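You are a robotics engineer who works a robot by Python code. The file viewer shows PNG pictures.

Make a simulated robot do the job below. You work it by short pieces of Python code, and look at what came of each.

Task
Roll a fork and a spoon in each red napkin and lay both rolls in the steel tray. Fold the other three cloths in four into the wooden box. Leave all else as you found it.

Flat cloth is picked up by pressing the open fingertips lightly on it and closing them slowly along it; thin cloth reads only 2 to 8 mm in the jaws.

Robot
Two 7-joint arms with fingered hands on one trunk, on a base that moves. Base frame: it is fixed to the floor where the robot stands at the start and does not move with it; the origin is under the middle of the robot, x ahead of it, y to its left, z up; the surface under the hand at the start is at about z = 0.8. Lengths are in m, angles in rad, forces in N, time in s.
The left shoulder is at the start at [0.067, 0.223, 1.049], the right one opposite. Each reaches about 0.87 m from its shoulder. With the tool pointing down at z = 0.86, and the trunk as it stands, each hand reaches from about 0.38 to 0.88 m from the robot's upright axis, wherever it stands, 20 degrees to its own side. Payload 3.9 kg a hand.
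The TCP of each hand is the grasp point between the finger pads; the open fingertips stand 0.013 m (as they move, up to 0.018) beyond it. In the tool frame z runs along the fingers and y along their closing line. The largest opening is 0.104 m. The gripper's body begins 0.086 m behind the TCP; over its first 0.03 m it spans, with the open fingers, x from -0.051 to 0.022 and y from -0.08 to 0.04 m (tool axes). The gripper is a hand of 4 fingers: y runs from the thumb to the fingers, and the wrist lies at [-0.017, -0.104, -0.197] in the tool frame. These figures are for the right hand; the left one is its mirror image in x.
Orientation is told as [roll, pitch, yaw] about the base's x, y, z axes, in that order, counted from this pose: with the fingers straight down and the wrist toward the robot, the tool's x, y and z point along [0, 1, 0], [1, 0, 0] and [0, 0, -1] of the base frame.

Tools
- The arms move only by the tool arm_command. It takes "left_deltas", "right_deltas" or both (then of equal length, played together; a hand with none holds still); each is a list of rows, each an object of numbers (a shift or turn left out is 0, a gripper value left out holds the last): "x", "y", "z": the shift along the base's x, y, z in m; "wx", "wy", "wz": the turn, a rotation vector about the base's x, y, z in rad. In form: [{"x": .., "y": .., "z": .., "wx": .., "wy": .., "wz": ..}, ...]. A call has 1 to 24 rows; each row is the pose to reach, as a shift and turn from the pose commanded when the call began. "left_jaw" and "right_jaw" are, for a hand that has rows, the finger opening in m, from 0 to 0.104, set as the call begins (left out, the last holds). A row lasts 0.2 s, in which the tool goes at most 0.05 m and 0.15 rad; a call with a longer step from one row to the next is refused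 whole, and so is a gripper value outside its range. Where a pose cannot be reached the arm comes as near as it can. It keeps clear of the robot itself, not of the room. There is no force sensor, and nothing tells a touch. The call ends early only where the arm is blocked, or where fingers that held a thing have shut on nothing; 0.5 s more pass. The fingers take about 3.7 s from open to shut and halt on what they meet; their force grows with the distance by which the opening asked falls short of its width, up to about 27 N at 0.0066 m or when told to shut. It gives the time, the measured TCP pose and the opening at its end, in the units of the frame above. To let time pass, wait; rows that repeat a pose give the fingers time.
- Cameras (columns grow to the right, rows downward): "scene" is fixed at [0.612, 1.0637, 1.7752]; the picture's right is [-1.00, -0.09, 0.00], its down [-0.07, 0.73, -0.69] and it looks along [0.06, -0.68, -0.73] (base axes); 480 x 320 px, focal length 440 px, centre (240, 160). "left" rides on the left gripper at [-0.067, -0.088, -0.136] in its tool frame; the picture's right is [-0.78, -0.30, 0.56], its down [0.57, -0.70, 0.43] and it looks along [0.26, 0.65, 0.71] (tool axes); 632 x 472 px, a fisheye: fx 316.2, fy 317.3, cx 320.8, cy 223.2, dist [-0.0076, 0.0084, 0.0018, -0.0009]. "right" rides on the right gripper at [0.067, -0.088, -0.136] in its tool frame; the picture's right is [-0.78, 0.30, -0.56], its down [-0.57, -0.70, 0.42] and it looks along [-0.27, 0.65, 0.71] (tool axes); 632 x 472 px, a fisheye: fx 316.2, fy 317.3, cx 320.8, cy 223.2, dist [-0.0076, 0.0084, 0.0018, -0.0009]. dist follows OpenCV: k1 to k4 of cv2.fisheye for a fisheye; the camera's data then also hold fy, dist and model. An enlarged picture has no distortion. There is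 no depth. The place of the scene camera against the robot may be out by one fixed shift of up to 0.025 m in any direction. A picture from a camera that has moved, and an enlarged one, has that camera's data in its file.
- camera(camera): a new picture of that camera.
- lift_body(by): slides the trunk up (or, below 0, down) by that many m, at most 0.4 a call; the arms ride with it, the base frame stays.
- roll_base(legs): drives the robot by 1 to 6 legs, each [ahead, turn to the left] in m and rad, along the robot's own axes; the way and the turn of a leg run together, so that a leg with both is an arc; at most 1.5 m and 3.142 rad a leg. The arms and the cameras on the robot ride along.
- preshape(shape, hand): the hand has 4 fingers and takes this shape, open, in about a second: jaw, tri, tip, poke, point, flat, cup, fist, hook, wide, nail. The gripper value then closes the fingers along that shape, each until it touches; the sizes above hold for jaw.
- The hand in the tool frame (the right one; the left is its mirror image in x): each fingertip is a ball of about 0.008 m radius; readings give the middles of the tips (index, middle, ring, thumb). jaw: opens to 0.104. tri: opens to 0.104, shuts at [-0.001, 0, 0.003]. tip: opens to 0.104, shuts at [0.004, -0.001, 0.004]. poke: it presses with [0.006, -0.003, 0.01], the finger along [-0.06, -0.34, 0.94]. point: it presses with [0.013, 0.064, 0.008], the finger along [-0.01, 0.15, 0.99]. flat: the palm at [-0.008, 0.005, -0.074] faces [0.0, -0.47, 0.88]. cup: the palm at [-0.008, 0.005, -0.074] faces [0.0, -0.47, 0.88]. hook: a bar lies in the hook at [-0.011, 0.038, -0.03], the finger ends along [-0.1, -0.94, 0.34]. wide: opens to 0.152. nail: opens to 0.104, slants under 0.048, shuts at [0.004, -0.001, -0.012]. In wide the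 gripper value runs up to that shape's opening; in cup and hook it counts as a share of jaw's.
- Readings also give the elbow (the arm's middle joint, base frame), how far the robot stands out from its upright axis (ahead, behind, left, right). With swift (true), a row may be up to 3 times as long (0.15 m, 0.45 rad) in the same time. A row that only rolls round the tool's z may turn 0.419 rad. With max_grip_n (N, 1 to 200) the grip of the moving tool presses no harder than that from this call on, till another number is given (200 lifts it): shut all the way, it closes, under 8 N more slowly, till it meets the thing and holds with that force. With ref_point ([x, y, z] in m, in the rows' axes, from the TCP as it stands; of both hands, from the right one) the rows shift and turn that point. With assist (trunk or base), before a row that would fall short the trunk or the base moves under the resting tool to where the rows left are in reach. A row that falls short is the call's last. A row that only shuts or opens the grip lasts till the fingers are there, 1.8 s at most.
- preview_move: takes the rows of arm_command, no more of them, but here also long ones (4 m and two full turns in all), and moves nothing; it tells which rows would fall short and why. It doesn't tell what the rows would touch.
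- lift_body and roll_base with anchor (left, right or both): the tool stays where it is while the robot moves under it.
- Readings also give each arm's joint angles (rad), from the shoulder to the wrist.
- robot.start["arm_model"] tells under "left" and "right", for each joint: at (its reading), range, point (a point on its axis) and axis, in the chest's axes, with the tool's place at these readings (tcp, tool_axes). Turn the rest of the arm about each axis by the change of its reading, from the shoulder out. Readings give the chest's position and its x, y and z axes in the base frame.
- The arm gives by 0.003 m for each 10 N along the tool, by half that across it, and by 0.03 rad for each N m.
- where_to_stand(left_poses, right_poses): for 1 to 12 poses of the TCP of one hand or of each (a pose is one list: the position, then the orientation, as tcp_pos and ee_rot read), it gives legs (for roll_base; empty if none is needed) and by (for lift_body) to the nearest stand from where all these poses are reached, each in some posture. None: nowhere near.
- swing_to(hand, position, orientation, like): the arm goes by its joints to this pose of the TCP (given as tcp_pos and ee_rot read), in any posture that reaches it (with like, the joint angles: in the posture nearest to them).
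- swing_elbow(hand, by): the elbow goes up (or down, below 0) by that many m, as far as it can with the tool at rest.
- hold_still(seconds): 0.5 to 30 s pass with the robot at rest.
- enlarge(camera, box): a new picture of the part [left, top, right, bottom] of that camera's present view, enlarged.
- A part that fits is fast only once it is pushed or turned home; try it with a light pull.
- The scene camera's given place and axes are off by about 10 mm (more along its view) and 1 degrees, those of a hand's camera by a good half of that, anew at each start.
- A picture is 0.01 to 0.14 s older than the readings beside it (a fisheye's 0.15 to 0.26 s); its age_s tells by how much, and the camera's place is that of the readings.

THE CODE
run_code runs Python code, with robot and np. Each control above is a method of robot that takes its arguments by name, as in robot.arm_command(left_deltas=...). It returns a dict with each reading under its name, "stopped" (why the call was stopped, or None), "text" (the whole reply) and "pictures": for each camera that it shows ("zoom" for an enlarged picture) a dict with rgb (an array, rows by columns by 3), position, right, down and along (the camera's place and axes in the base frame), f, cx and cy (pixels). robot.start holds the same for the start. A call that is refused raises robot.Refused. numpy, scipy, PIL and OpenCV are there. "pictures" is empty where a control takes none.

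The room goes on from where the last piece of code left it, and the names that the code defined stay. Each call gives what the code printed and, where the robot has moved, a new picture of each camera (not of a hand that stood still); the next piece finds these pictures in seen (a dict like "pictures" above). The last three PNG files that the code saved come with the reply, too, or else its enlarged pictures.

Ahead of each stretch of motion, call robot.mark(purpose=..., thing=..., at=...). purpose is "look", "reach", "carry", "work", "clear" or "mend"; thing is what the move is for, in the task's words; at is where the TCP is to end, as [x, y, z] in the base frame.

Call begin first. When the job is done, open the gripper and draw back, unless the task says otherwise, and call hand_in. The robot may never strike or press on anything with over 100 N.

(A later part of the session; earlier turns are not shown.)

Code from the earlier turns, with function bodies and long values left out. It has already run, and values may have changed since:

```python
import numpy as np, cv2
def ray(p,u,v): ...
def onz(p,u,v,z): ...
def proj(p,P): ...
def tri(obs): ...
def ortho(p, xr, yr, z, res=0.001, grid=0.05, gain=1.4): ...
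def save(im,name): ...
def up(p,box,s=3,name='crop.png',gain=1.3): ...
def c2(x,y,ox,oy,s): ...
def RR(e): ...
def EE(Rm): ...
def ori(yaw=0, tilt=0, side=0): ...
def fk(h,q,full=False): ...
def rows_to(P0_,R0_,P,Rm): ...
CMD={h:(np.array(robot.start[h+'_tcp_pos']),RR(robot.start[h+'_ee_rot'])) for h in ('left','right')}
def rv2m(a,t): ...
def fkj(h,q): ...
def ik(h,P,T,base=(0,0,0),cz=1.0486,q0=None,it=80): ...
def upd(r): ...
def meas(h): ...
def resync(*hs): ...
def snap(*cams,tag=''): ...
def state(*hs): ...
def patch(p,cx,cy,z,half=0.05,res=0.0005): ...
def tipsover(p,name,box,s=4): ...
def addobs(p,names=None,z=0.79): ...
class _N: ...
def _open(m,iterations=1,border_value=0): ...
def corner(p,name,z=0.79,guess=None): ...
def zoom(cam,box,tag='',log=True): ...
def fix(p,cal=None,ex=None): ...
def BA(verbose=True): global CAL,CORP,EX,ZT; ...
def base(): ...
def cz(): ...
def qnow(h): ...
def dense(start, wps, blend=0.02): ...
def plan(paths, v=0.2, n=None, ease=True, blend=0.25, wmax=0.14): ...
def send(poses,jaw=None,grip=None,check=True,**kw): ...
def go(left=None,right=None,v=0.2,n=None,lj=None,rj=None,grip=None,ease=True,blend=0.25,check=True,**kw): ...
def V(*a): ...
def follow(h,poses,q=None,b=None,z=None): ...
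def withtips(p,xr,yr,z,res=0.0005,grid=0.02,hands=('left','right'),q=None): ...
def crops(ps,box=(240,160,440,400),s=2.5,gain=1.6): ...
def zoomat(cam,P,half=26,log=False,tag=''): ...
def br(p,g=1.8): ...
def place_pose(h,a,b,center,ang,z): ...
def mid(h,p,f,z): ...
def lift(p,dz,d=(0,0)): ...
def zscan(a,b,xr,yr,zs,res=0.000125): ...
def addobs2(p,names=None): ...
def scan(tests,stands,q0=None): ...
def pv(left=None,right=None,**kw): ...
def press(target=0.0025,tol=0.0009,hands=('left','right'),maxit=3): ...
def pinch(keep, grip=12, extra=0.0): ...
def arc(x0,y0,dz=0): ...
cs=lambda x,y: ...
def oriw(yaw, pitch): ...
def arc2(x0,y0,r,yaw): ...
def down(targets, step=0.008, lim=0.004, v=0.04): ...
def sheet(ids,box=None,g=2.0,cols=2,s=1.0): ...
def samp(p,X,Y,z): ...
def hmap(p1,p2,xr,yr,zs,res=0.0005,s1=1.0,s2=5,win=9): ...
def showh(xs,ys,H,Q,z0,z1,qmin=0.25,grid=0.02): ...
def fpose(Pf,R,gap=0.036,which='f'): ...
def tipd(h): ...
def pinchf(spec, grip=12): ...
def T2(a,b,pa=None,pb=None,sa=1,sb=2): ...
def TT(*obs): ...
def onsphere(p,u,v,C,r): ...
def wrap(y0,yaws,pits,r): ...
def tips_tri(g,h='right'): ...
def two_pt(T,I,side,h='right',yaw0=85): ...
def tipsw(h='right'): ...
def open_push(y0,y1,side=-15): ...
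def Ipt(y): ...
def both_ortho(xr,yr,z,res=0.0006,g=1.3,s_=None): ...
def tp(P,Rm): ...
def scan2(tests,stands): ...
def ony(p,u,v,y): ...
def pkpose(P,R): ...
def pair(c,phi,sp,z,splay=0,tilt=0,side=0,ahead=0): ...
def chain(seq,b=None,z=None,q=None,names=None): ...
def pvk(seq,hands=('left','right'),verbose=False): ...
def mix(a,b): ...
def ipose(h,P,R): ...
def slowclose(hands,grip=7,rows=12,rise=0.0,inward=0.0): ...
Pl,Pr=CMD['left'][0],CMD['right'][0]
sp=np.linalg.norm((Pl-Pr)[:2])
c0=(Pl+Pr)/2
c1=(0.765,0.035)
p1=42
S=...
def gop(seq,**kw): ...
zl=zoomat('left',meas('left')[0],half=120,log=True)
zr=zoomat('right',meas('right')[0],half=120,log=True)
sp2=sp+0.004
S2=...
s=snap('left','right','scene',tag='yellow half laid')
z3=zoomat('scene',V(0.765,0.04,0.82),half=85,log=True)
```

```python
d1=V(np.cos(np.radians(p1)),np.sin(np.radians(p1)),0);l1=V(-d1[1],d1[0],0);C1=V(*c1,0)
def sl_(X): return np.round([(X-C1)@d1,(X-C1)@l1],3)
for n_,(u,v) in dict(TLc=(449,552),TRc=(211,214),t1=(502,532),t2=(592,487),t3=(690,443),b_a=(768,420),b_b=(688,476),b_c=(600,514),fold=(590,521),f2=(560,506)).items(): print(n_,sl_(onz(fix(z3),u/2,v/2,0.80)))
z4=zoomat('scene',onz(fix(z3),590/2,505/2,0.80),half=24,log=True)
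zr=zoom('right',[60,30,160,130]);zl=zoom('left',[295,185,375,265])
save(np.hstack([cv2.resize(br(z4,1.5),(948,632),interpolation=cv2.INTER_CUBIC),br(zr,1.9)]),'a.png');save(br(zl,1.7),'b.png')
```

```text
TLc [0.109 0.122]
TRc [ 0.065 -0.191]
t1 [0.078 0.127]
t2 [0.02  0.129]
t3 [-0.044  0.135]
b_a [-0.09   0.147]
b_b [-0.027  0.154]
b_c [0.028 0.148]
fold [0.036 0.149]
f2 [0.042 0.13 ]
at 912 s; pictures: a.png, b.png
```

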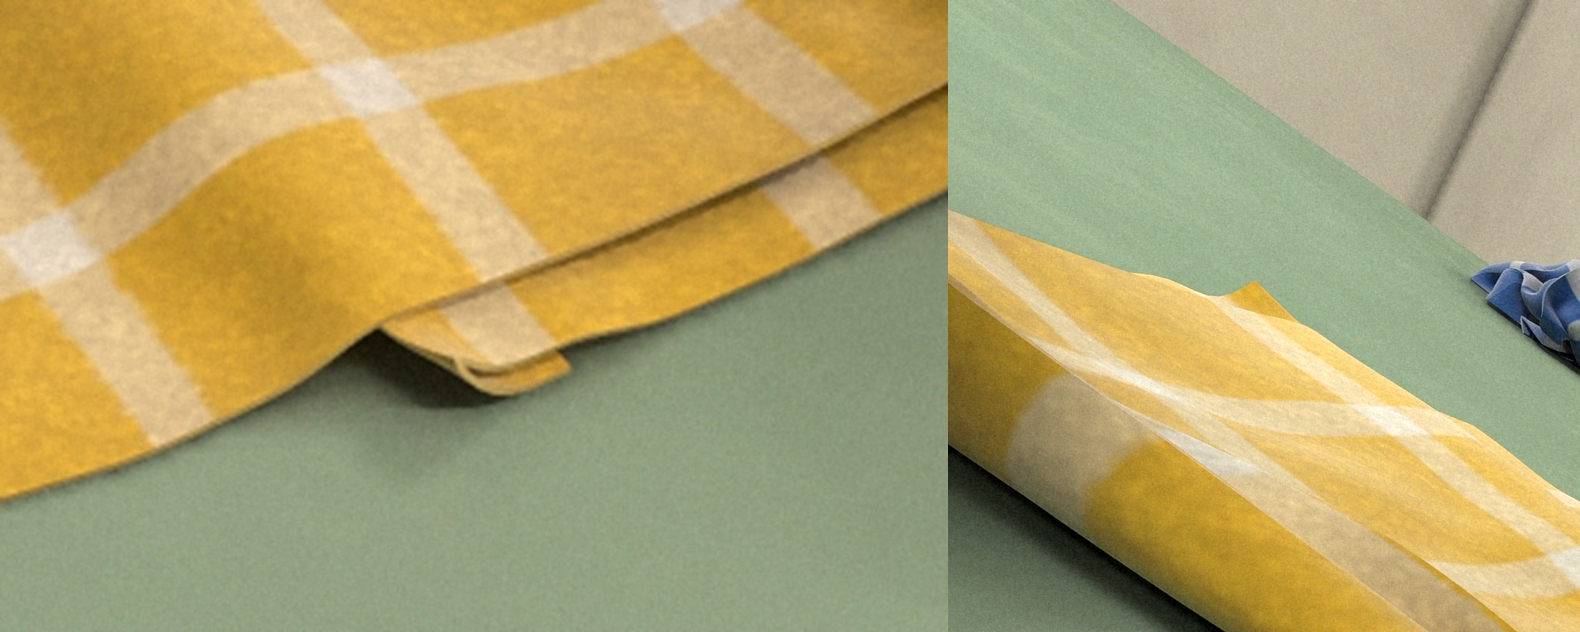

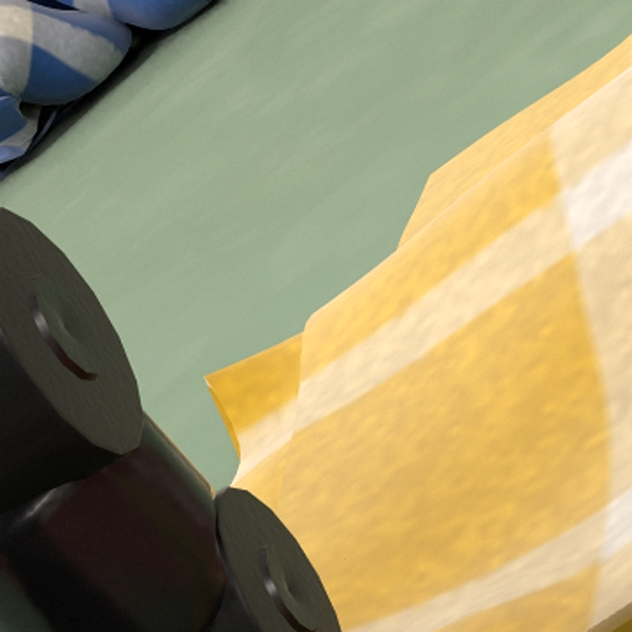

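```python
robot.mark(purpose='mend',thing='yellow checked cloth (lower edge tucked under)',at=[0.977,0.054,1.0])
U=[pair(c1,p1,sp2,0.90,0,28,ahead=-0.03),pair(c1,p1,sp2,1.01,0,24,ahead=0.08),pair(c1,p1,sp2,1.025,0,24,ahead=0.14),pair(c1,p1,sp2,1.015,0,26,ahead=0.18)]
S2=[pair(c1,p1,sp2,0.968,0,26,ahead=0.145),pair(c1,p1,sp2,0.942,0,26,ahead=0.06),pair(c1,p1,sp2,0.878,0,28,ahead=-0.02),pair(c1,p1,sp2,0.835,0,32,ahead=-0.07),pair(c1,p1,sp2,0.821,0,34,ahead=-0.095)]
print(pvk(U+S2))
gop(U,v=[0.15,0.15,0.1,0.07])
s=snap('left','right','scene',tag='yellow half hang2')
save(np.hstack([br(s['left'],1.5),br(s['right'],1.5)]),'a.png')
z3=zoomat('scene',V(0.85,0.19,0.88),half=60,log=True)
save(cv2.resize(br(z3,1.4),None,fx=2,fy=2,interpolation=cv2.INTER_CUBIC),'c.png')
```

```text
every row is in reach
at 917 s; pictures: scene, right, left, a.png, c.png
```

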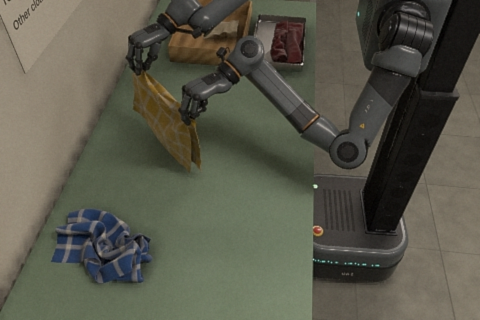

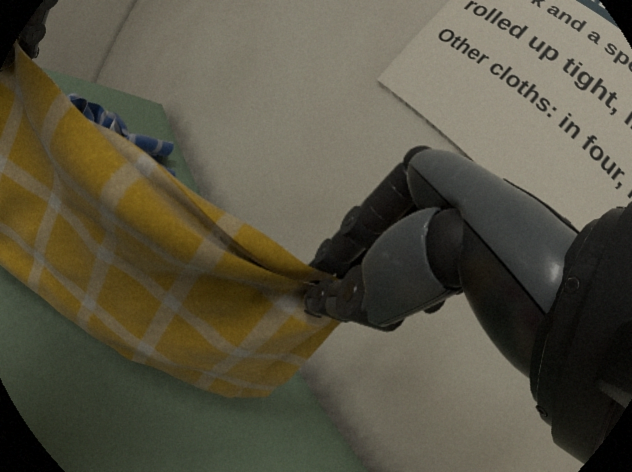

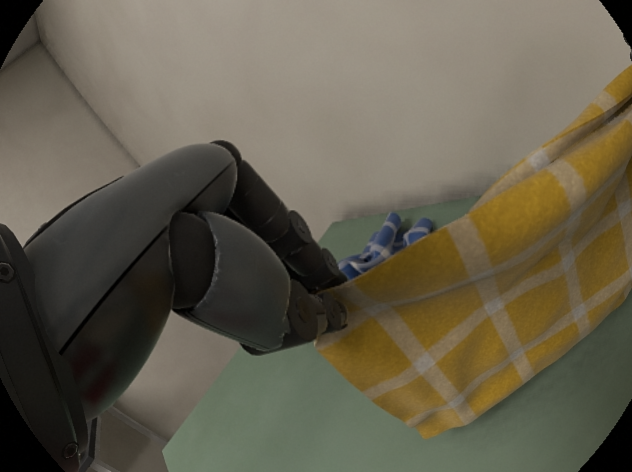

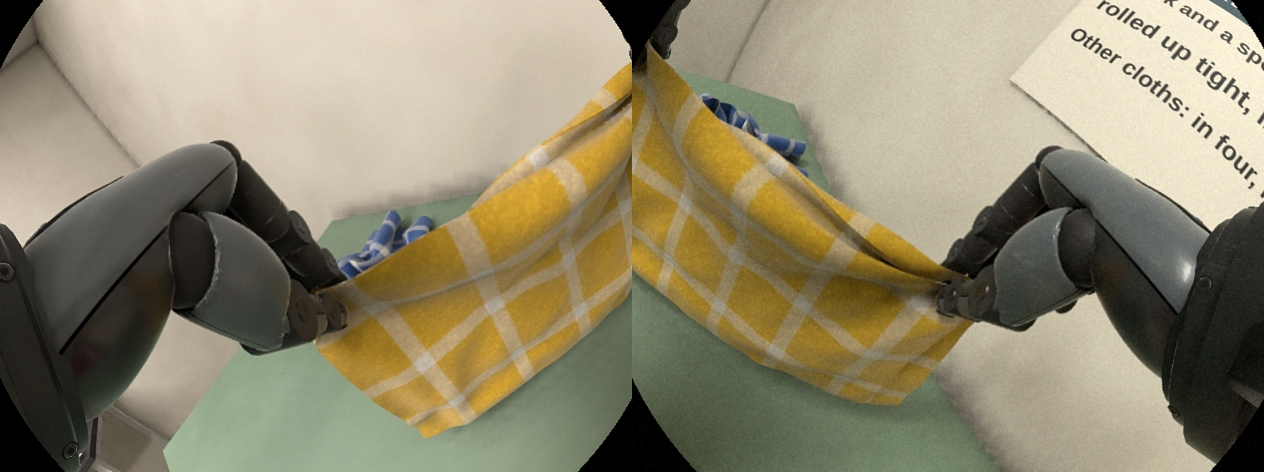

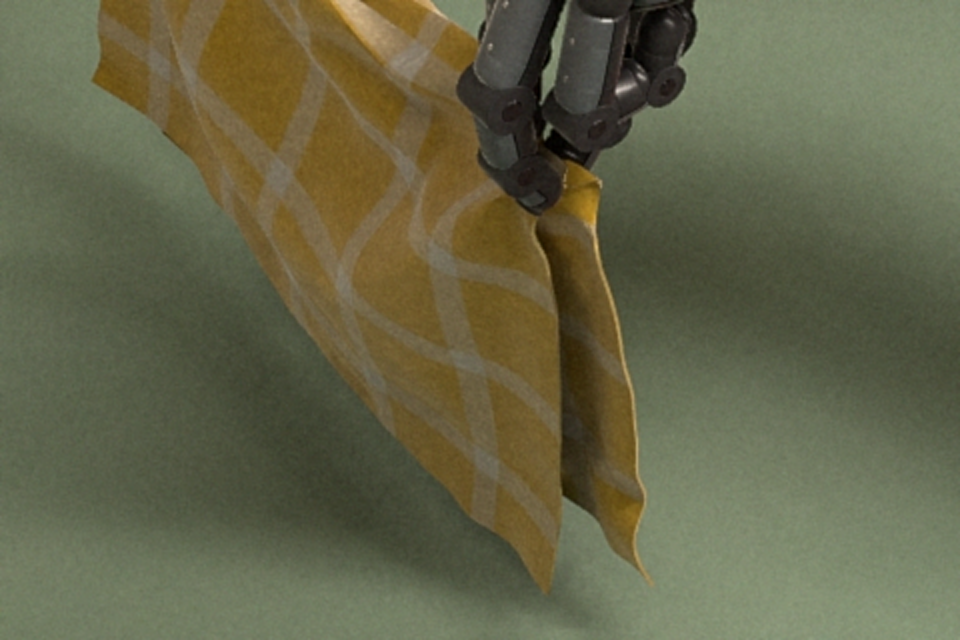

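```python
X,e=TT((z3,653/2,585/2),(s['left'],424,438));print(X,e,sl_(X))
zt=1.015-(X[2]-0.798);print('touch at hand z',zt)
S2=[pair(c1,p1,sp2,zt+0.002,0,26,ahead=0.155),pair(c1,p1,sp2,zt-0.02,0,26,ahead=0.07),pair(c1,p1,sp2,0.89,0,28,ahead=-0.01),pair(c1,p1,sp2,0.835,0,32,ahead=-0.07),pair(c1,p1,sp2,0.821,0,34,ahead=-0.095)]
if 0.94<zt<1.0:
    gop(S2,v=[0.08,0.12,0.12,0.12,0.07])
    s=snap('left','right','scene',tag='yellow half laid2')
    z3=zoomat('scene',V(0.765,0.04,0.82),half=85,log=True)
    save(cv2.resize(br(z3,1.4),None,fx=2,fy=2,interpolation=cv2.INTER_CUBIC),'c.png')
```

```text
[0.7814 0.2679 0.8329] [0.0003, 0.0003] [0.168 0.162]
touch at hand z 0.9801
at 922 s; pictures: scene, right, left, c.png
```

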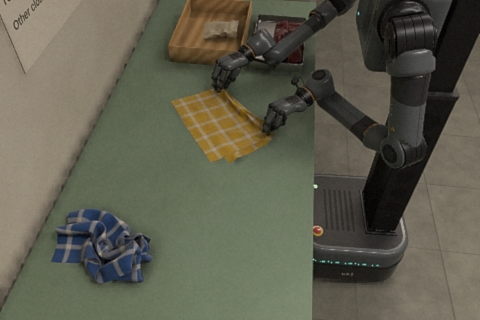

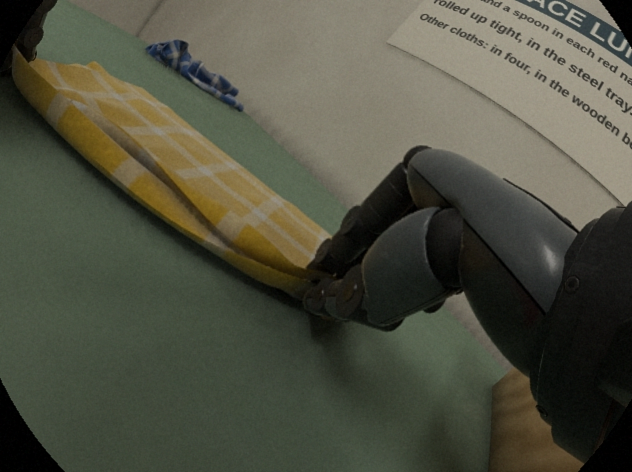

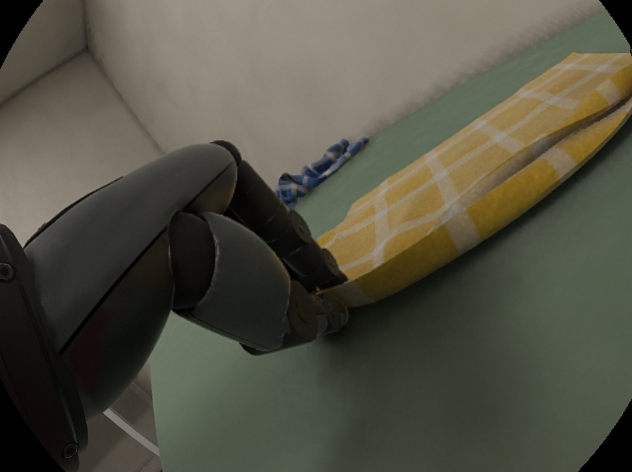

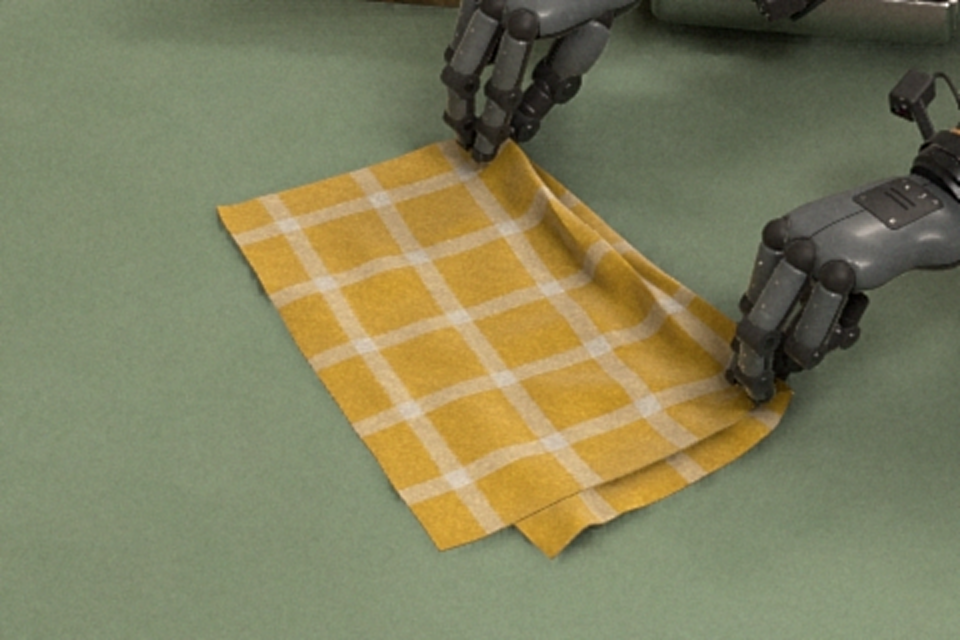

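```python
TL=onz(fix(z3),440/2,550/2,0.799);BL=onz(fix(z3),553/2,558/2,0.799);TR=onz(fix(z3),218/2,206/2,0.799);print(sl_(TL),sl_(BL),sl_(TR))
def W(s_,l_,z): return C1+d1*s_+l1*l_+V(0,0,z)
robot.mark(purpose='clear',thing='fold of the yellow checked cloth (left hand)',at=[0.59,0.06,0.87])
P,R=CMD['left']
go(left=[(P+V(0,0,0.006)-0.003*d1,ori(42,30,0)),(P+V(0,0,0.02)-0.012*d1+0.004*l1,ori(42,20,0))],n=7,lj=0.046,ease=False)
RBd=ori(-50,0,10);F0=TL-0.013*d1-0.012*l1
robot.mark(purpose='mend',thing='skewed top corner of the yellow checked cloth',at=[float(x) for x in (F0+V(-0.02,0.025,0.01)).round(3)])
go(left=[(P+V(0,0,0.06)-0.015*d1+0.02*l1,ori(30,12,0)),(W(0.03,0.15,0.885),ori(-20,3,5)),fpose(F0+V(0,0,0.04),RBd,0.046,'f')],v=0.18)
go(left=[ipose('left',F0+V(0,0,0.022),RBd)],v=0.08)
s=snap('left','right',tag='yellow skew')
zl=zoomat('left',F0,half=120,log=True)
save(br({'rgb':withtips(zl,(0.66,0.84),(0.11,0.29),0.799,res=0.0003,q=fix(zl))},1.2),'b.png')
z3=zoomat('scene',V(0.765,0.04,0.82),half=85,log=True)
save(cv2.resize(br(z3,1.4),None,fx=2,fy=2,interpolation=cv2.INTER_CUBIC),'c.png');print(TL,BL,F0)
```

```text
[0.111 0.117] [0.067 0.158] [ 0.057 -0.196]
[0.769  0.1966 0.799 ] [0.709 0.197 0.799] [0.7674 0.179  0.799 ]
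at 927 s; pictures: scene, left, b.png, c.png
```

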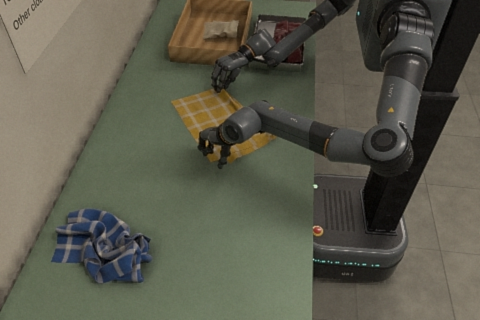

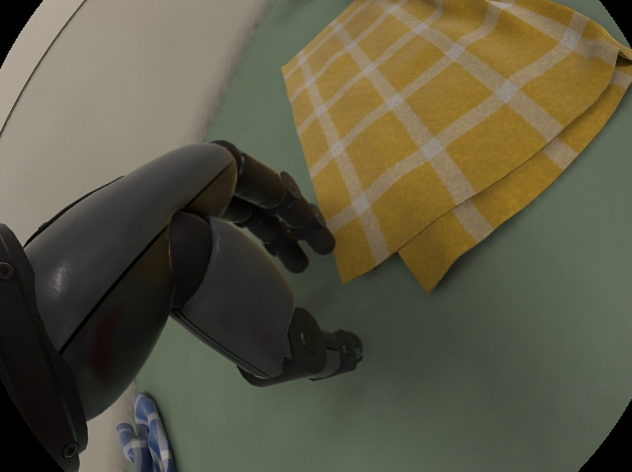

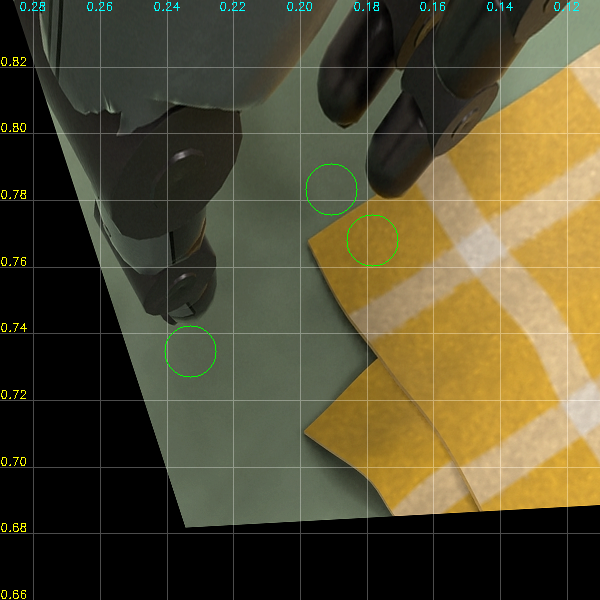

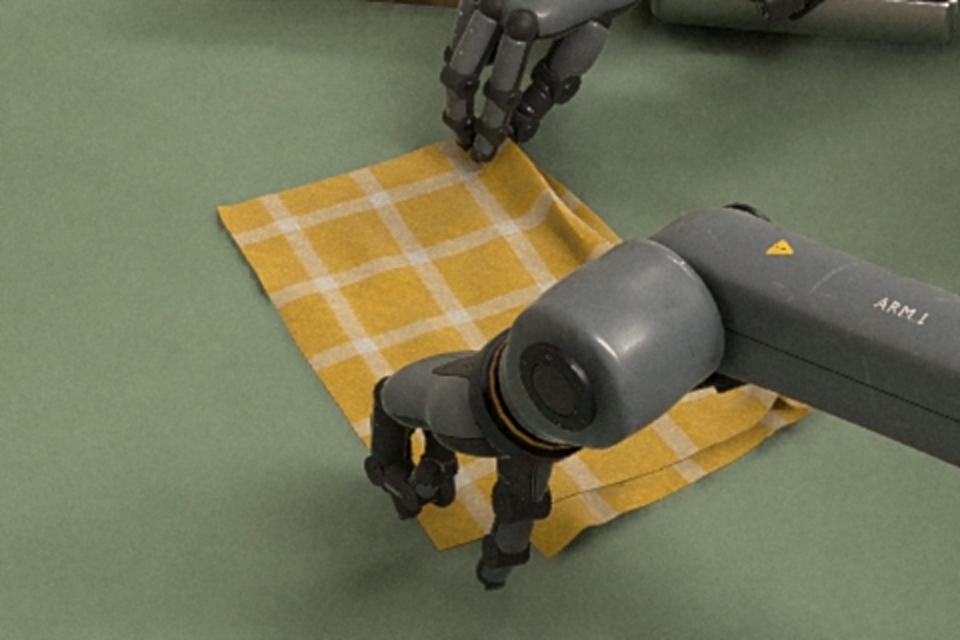

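```python
F0=V(0.7675,0.1805,0)
go(left=[ipose('left',F0+V(0,0,0.8030),RBd)],v=0.05);state('left')
go(left=[ipose('left',F0+0.02*l1-0.012*d1+V(0,0,0.803),RBd),ipose('left',F0+0.044*l1-0.031*d1+V(0,0,0.803),ori(-46,0,10))],v=0.04)
s=snap('left','right',tag='yellow skew2')
save(br({'rgb':withtips(s['left'],(0.54,0.96),(-0.16,0.26),0.80,res=0.0005,q=fix(s['left']))},1.2),'b.png')
z3=zoomat('scene',V(0.765,0.04,0.82),half=85,log=True)
save(cv2.resize(br(z3,1.4),None,fx=2,fy=2,interpolation=cv2.INTER_CUBIC),'c.png')
```

```text
t 928.0 stopped None base [0.2308, -0.0775, 0.007] chest z 1.2114
left pos [0.7546, 0.2081, 0.811] err [ 0.     -0.0015  0.0026] rot [0.176, -0.005, -0.871] gap 0.045 q [0.159, 1.196, -0.592, 1.967, 1.063, -0.677, -0.298] elb [0.357, 0.4029, 1.0961]
   tips [[-0.0096, 0.0306, 0.0038], [0.0105, 0.0311, 0.0038], [0.0305, -0.0067, -0.0539], [0.0006, -0.0326, 0.0031]]
at 930 s; pictures: scene, left, b.png, c.png
```

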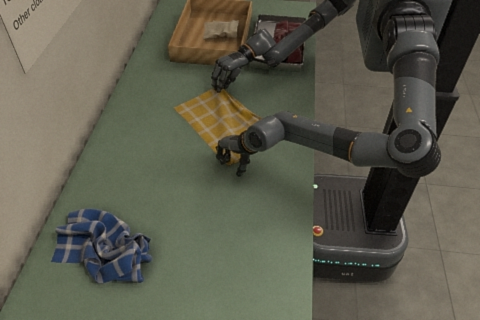

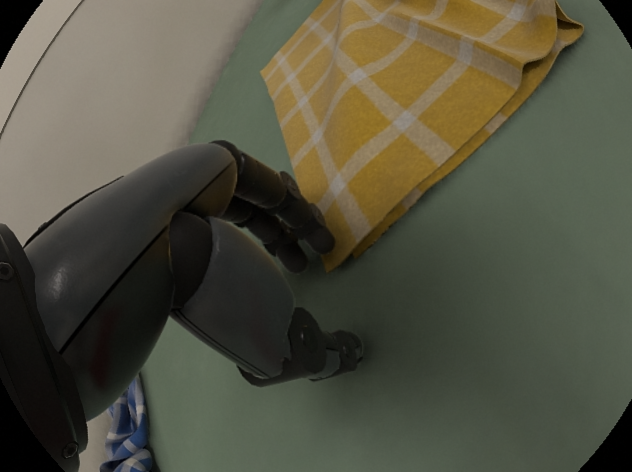

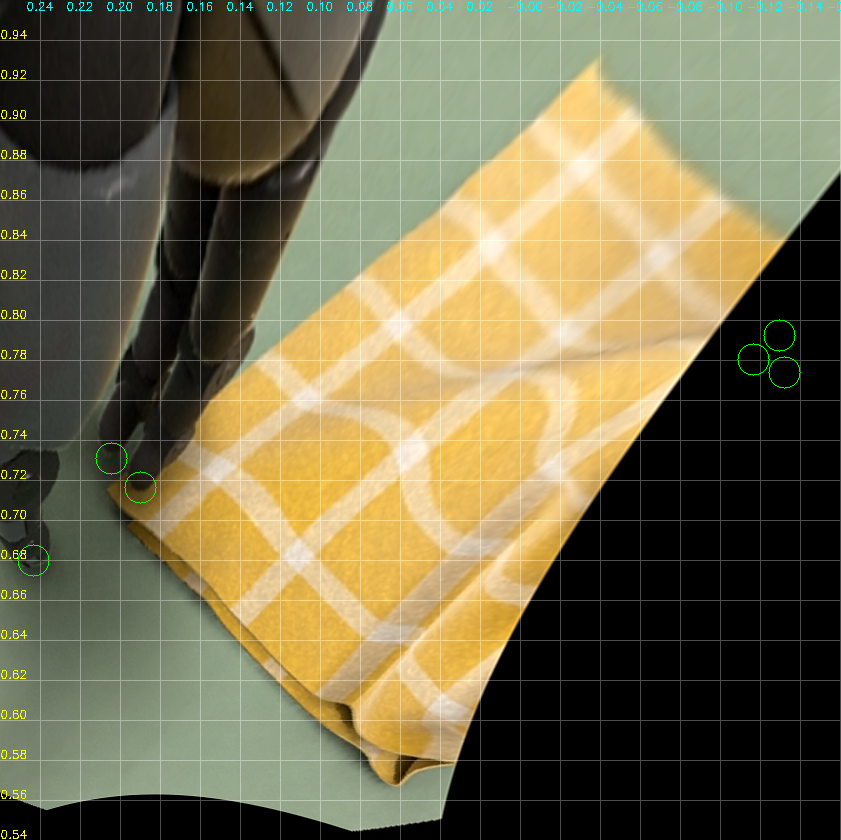

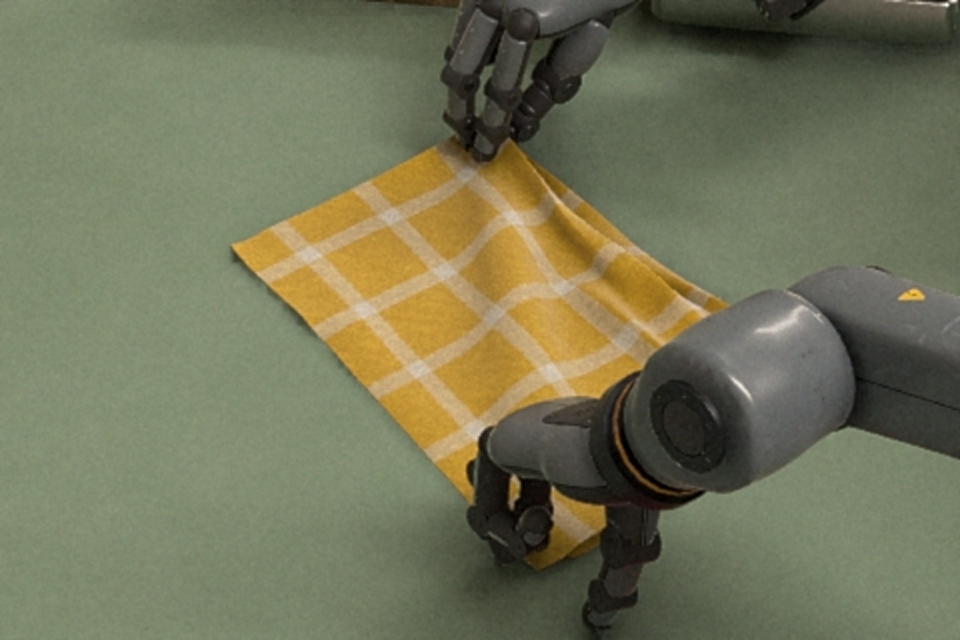

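```python
c2=(0.741,0.015);p2=-49
for sp_ in (0.15,0.135,0.12):
    for spl in (0,6,12,18,24):
        seq=[{'left':(V(0.74,0.2,0.88),ori(-55,0,0)),'right':(V(0.75,-0.13,0.89),ori(20,10,0))},pair(c2,p2,sp_+0.03,0.88,spl),pair(c2,p2,sp_,0.81,spl)]
        print(sp_,spl,pvk(seq)[:150])
```

```text
0.15 0 every row is in reach
0.15 6 every row is in reach
0.15 12 every row is in reach
0.15 18 every row is in reach
0.15 24 every row is in reach
0.135 0 every row is in reach
0.135 6 every row is in reach
0.135 12 every row is in reach
0.135 18 every row is in reach
0.135 24 every row is in reach
0.12 0 every row is in reach
0.12 6 every row is in reach
0.12 12 every row is in reach
0.12 18 every row is in reach
0.12 24 every row is in reach
at 930 s; pictures: scene
```

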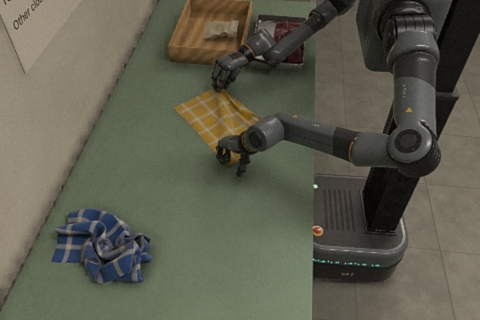

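```python
robot.mark(purpose='clear',thing='half-folded yellow checked cloth',at=[0.76,-0.14,0.87])
P,R=CMD['right'];Pl,Rl=CMD['left']
go(right=[(P+V(0,0,0.006)-0.003*d1,ori(42,30,0)),(P+V(0,0,0.02)-0.012*d1-0.004*l1,ori(42,20,0))],left=[(Pl+V(0,0,0.025),Rl),(Pl+V(0.02,-0.02,0.06),ori(-48,0,4))],n=7,rj=0.058,lj=0.058,ease=False)
H=pair(c2,p2,0.17,0.875,5,1,8)
robot.mark(purpose='reach',thing='middle of the half-folded yellow checked cloth',at=[float(x) for x in H['right'][0].round(3)])
go(right=[(P+V(0,0,0.06)-0.02*d1,ori(25,12,0)),(V(0.70,-0.08,0.885),ori(-20,3,5)),H['right']],left=[(V(0.76,0.16,0.88),ori(-50,0,0)),(V(0.79,0.10,0.88),ori(-53,0,-5)),H['left']],v=0.2)
state('left','right')
s=snap('left','right',tag='yellow second')
def rot_ortho(p,C,phi,sr,lr,z,res=0.0005,g=1.5):
    a=np.radians(phi);d=V(np.cos(a),np.sin(a),0);l=V(-d[1],d[0],0);C=V(C[0],C[1],z)
    S_,L_=np.meshgrid(np.arange(sr[1],sr[0],-res),np.arange(lr[1],lr[0],-res),indexing='ij')
    uv=proj(fix(p),C+S_[...,None]*d+L_[...,None]*l).astype(np.float32)
    im=np.clip(cv2.remap(np.ascontiguousarray(p['rgb']).astype(np.uint8),uv[...,0],uv[...,1],cv2.INTER_CUBIC)*float(g),0,255).astype(np.uint8);ov=im.copy()
    for x in np.arange(np.ceil(sr[0]/0.02)*0.02,sr[1],0.02): r=int(round((sr[1]-x)/res));cv2.line(ov,(0,r),(im.shape[1],r),(255,255,255),1)
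    for y in np.arange(np.ceil(lr[0]/0.02)*0.02,lr[1],0.02): c=int(round((lr[1]-y)/res));cv2.line(ov,(c,0),(c,im.shape[0]),(255,255,255),1)
    im=cv2.addWeighted(ov,0.25,im,0.75,0)
    for x in np.arange(np.ceil(sr[0]/0.02)*0.02,sr[1],0.02): cv2.putText(im,'%d'%round(x*1000),(0,int((sr[1]-x)/res)-2),0,0.38,(255,255,0),1)
    for y in np.arange(np.ceil(lr[0]/0.02)*0.02,lr[1],0.02): cv2.putText(im,'%d'%round(y*1000),(int((lr[1]-y)/res)-12,10),0,0.38,(0,255,255),1)
    for h in ('left','right'):
        for n_,t in tipsw(h).items():
            if n_!='ring': cv2.circle(im,(int((lr[1]-(t-C)@l)/res),int((sr[1]-(t-C)@d)/res)),int(0.008/res),(0,255,0),1)
    return im
z3=zoomat('scene',V(0.75,0.02,0.81),half=85,log=True)
save(np.hstack([rot_ortho(p,c2,p2,(-0.20,0.20),(-0.15,0.15),0.802) for p in (s['left'],s['right'],z3)]),'b.png')
save(cv2.resize(br(z3,1.4),None,fx=2,fy=2,interpolation=cv2.INTER_CUBIC),'c.png')
```

```text
t 935.8 stopped None base [0.2308, -0.0775, 0.007] chest z 1.2103
left pos [0.8056, 0.0702, 0.8761] err [ 0.0004 -0.0006  0.0011] rot [-0.138, -0.019, -0.944] gap 0.0564 q [0.583, 0.927, -0.675, 1.777, 1.37, -1.016, -0.25] elb [0.464, 0.3461, 1.0761]
   tips [[-0.0098, 0.0368, 0.0044], [0.0111, 0.0379, 0.0039], [0.0305, -0.0067, -0.0539], [-0.0001, -0.0376, 0.003]]
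right pos [0.6766, -0.0416, 0.8751] err [-0.0002 -0.0008  0.0001] rot [0.138, -0.018, -0.766] gap 0.0588 q [0.353, 0.044, -1.059, 1.806, -0.38, -2.0, 1.789] elb [0.417, -0.284, 0.9421]
   tips [[0.0097, 0.037, 0.0036], [-0.0106, 0.0371, 0.0038], [-0.0297, -0.0067, -0.0537], [0.0001, -0.0391, 0.0027]]
at 936 s; pictures: scene, right, left, b.png, c.png
```

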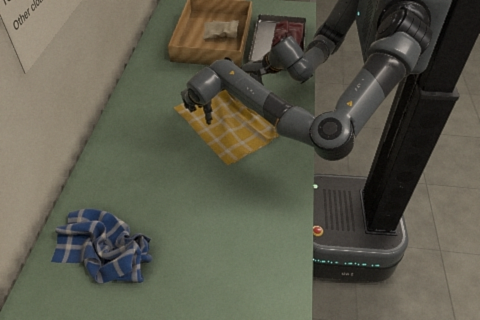

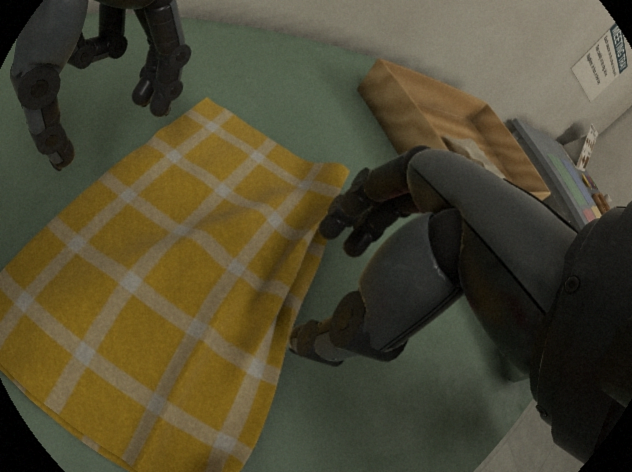

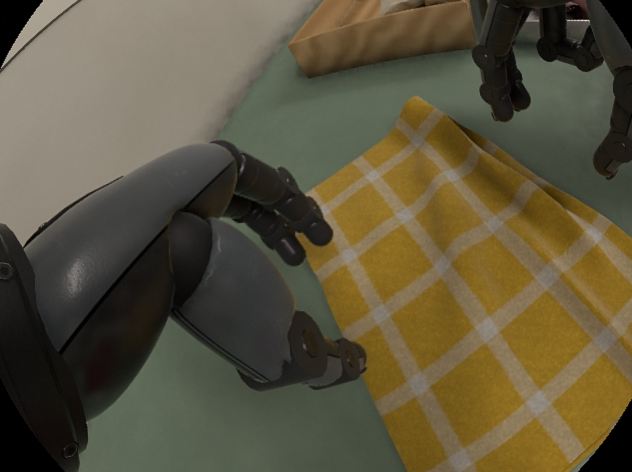

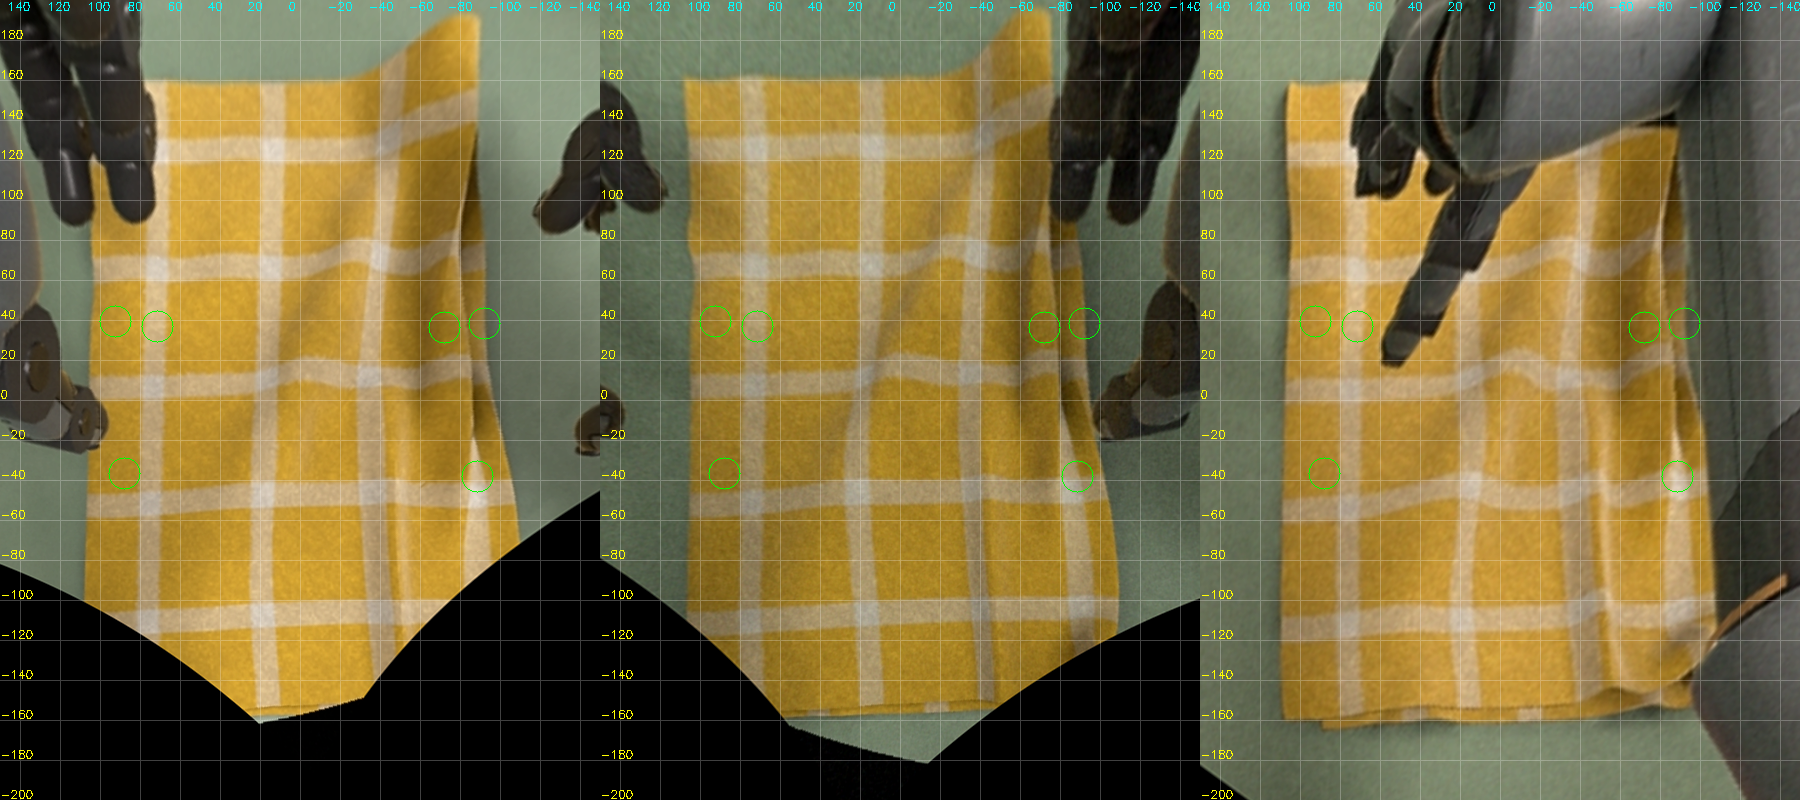

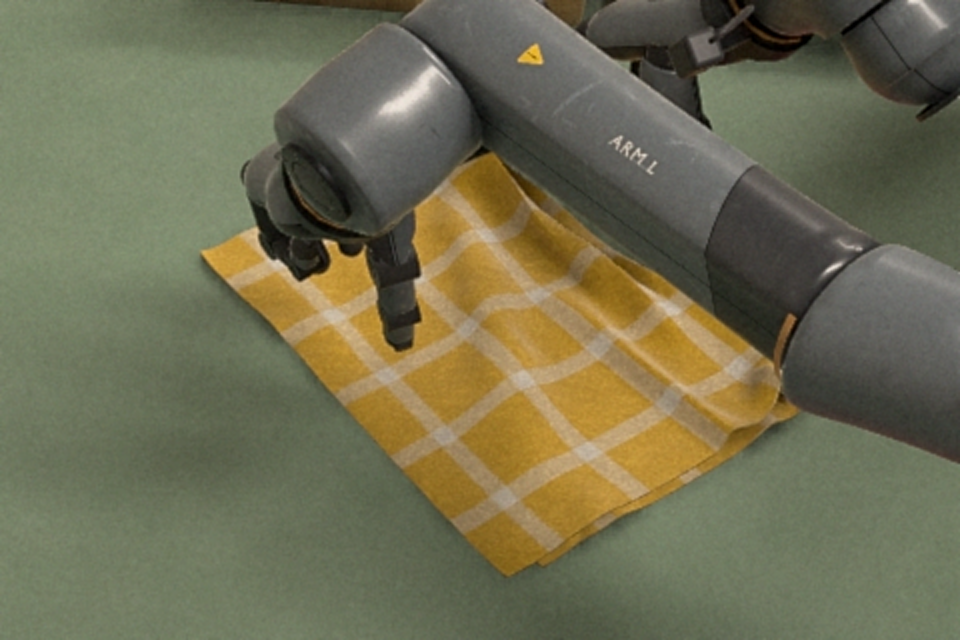

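```python
a=np.radians(p2);d2=V(np.cos(a),np.sin(a),0);l2=V(-d2[1],d2[0],0)
cc=V(*c2,0)+0.0025*l2+0.002*d2
Q=pair(cc,p2,0.136,0.83,5,1.5,7.5)
Q['right']=(Q['right'][0]+0.003*d2,Q['right'][1])
robot.mark(purpose='reach',thing='middle of the half-folded yellow checked cloth',at=[float(x) for x in (Q['right'][0]-V(0,0,0.015)).round(3)])
go(left=Q['left'],right=Q['right'],v=0.1)
go(left=lift(Q['left'],-0.020),right=lift(Q['right'],-0.014),v=0.04,ease=False)
state('left','right')
press(0.003,maxit=4)
print(tipsw('left'),tipsw('right'))
s=snap('left','right',tag='yellow second press')
save(np.hstack([br(s['left'],1.5),br(s['right'],1.5)]),'a.png')
```

```text
t 938.9 stopped None base [0.2308, -0.0775, 0.007] chest z 1.2104
left pos [0.7956, 0.0592, 0.8114] err [ 0.0001 -0.0005  0.0014] rot [-0.129, -0.022, -0.944] gap 0.058 q [0.52, 0.852, -0.745, 1.709, 1.281, -0.913, -0.295] elb [0.4561, 0.3329, 1.05]
   tips [[-0.0098, 0.0368, 0.0044], [0.0111, 0.0379, 0.0039], [0.0305, -0.0067, -0.0539], [-0.0001, -0.0376, 0.003]]
right pos [0.6945, -0.0322, 0.8161] err [-0.0003 -0.0005  0.0001] rot [0.131, -0.024, -0.764] gap 0.0588 q [0.346, 0.03, -1.072, 1.614, -0.374, -1.841, 1.862] elb [0.4149, -0.2801, 0.9421]
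   tips [[0.0097, 0.037, 0.0036], [-0.0106, 0.0371, 0.0038], [-0.0297, -0.0067, -0.0537], [0.0001, -0.0391, 0.0027]]
press {'left': (np.float64(0.8111), np.float64(0.0027)), 'right': (np.float64(0.8139), np.float64(0.0029))}
{'index': array([0.8087, 0.0235, 0.8088]), 'middle': array([0.8262, 0.0348, 0.8067]), 'ring': array([0.8208, 0.0875, 0.8605]), 'thumb': array([0.773 , 0.0895, 0.8073])} {'index': array([ 0.7285, -0.0507,  0.8127]), 'middle': array([ 0.7133, -0.0656,  0.8099]), 'ring': array([ 0.6636, -0.053 ,  0.863 ]), 'thumb': array([ 0.667 , -0.0049,  0.8101])}
at 940 s; pictures: scene, right, left, a.png
```

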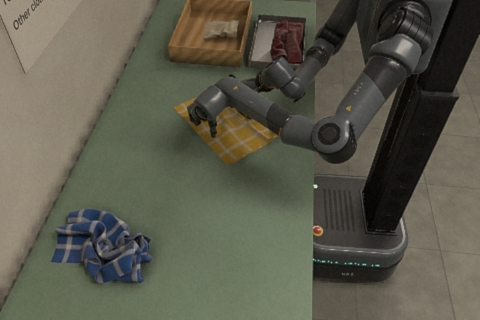

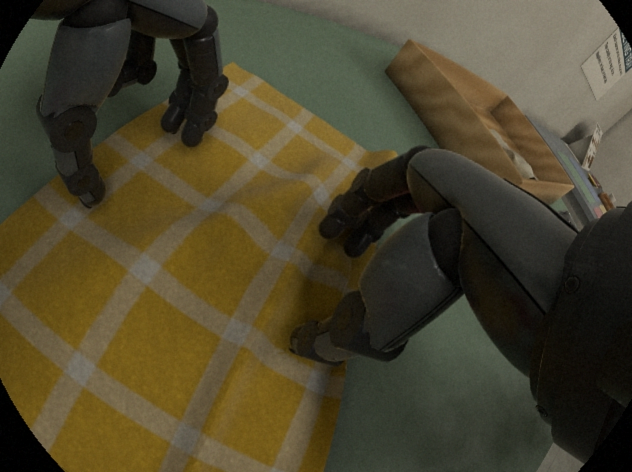

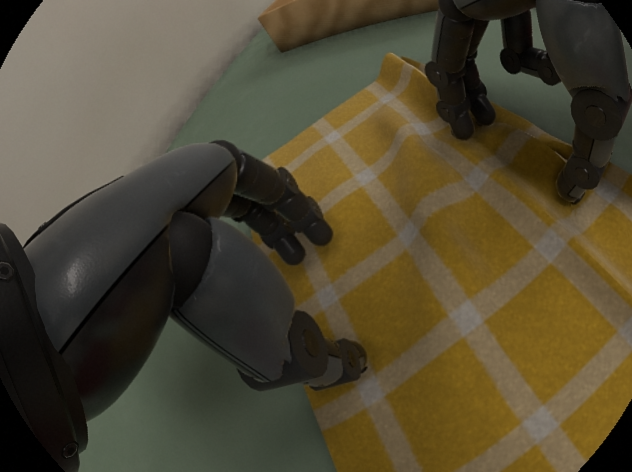

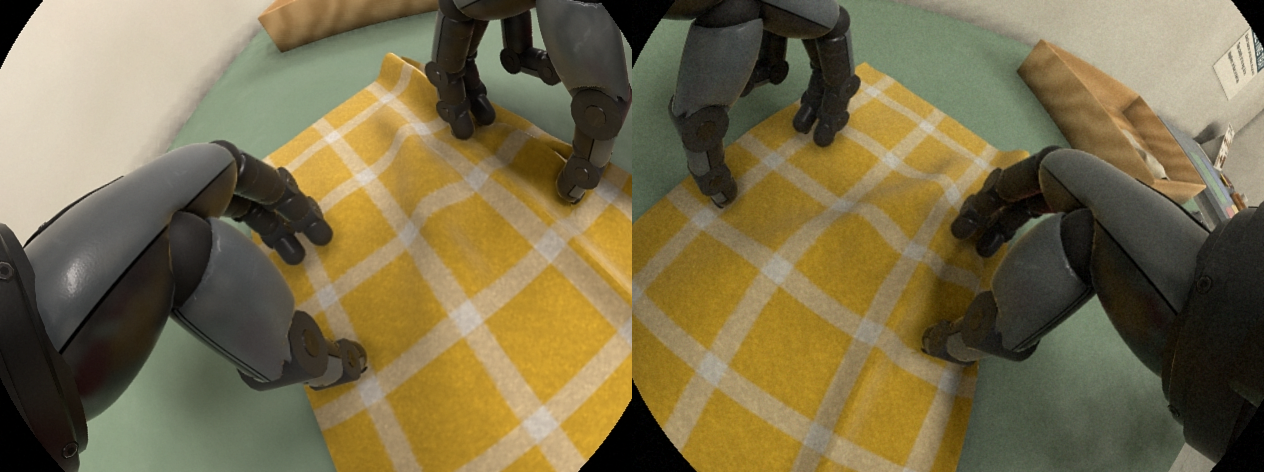

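```python
robot.mark(purpose='work',thing='fold the yellow checked cloth in four',at=[0.715,-0.052,0.814])
pinchf({'left':('f',None),'right':('f',None)},grip=10)
state('left','right')
s=snap('left','right',tag='yellow second pinch')
zl=zoomat('left',meas('left')[0],half=100,log=True);zr=zoomat('right',meas('right')[0],half=100,log=True)
save(np.hstack([br(zl,1.7),br(zr,1.9)]),'a.png')
z3=zoomat('scene',meas('left')[0],half=36,log=True)
save(cv2.resize(br(z3,1.4),None,fx=2,fy=2,interpolation=cv2.INTER_CUBIC),'c.png')
```

```text
left tips (np.float64(0.0163), np.float64(0.0179)) pos [0.8121, 0.0358, 0.812]
right tips (np.float64(0.0167), np.float64(0.0208)) pos [0.7152, -0.0514, 0.8149]
t 943.3 stopped None base [0.2308, -0.0775, 0.007] chest z 1.2103
left pos [0.8121, 0.0358, 0.812] err [ 0.0001 -0.0013  0.0029] rot [-0.124, -0.026, -0.944] gap 0.0 q [0.579, 0.78, -0.775, 1.641, 1.251, -0.916, -0.278] elb [0.474, 0.314, 1.046]
   tips [[-0.0076, 0.0027, 0.0043], [0.0107, 0.0043, 0.0038], [0.03, -0.0076, -0.0567], [0.0, -0.0136, 0.0039]]
right pos [0.7152, -0.0514, 0.8149] err [ 0.0001 -0.0001  0.0032] rot [0.133, -0.024, -0.762] gap 0.0 q [0.368, 0.075, -1.033, 1.62, -0.337, -1.805, 1.84] elb [0.4228, -0.293, 0.9439]
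   tips [[0.007, 0.0016, 0.0043], [-0.0114, 0.0057, 0.0047], [-0.0297, -0.0067, -0.0537], [0.0, -0.0151, 0.0037]]
at 943 s; pictures: scene, right, left, a.png, c.png
```

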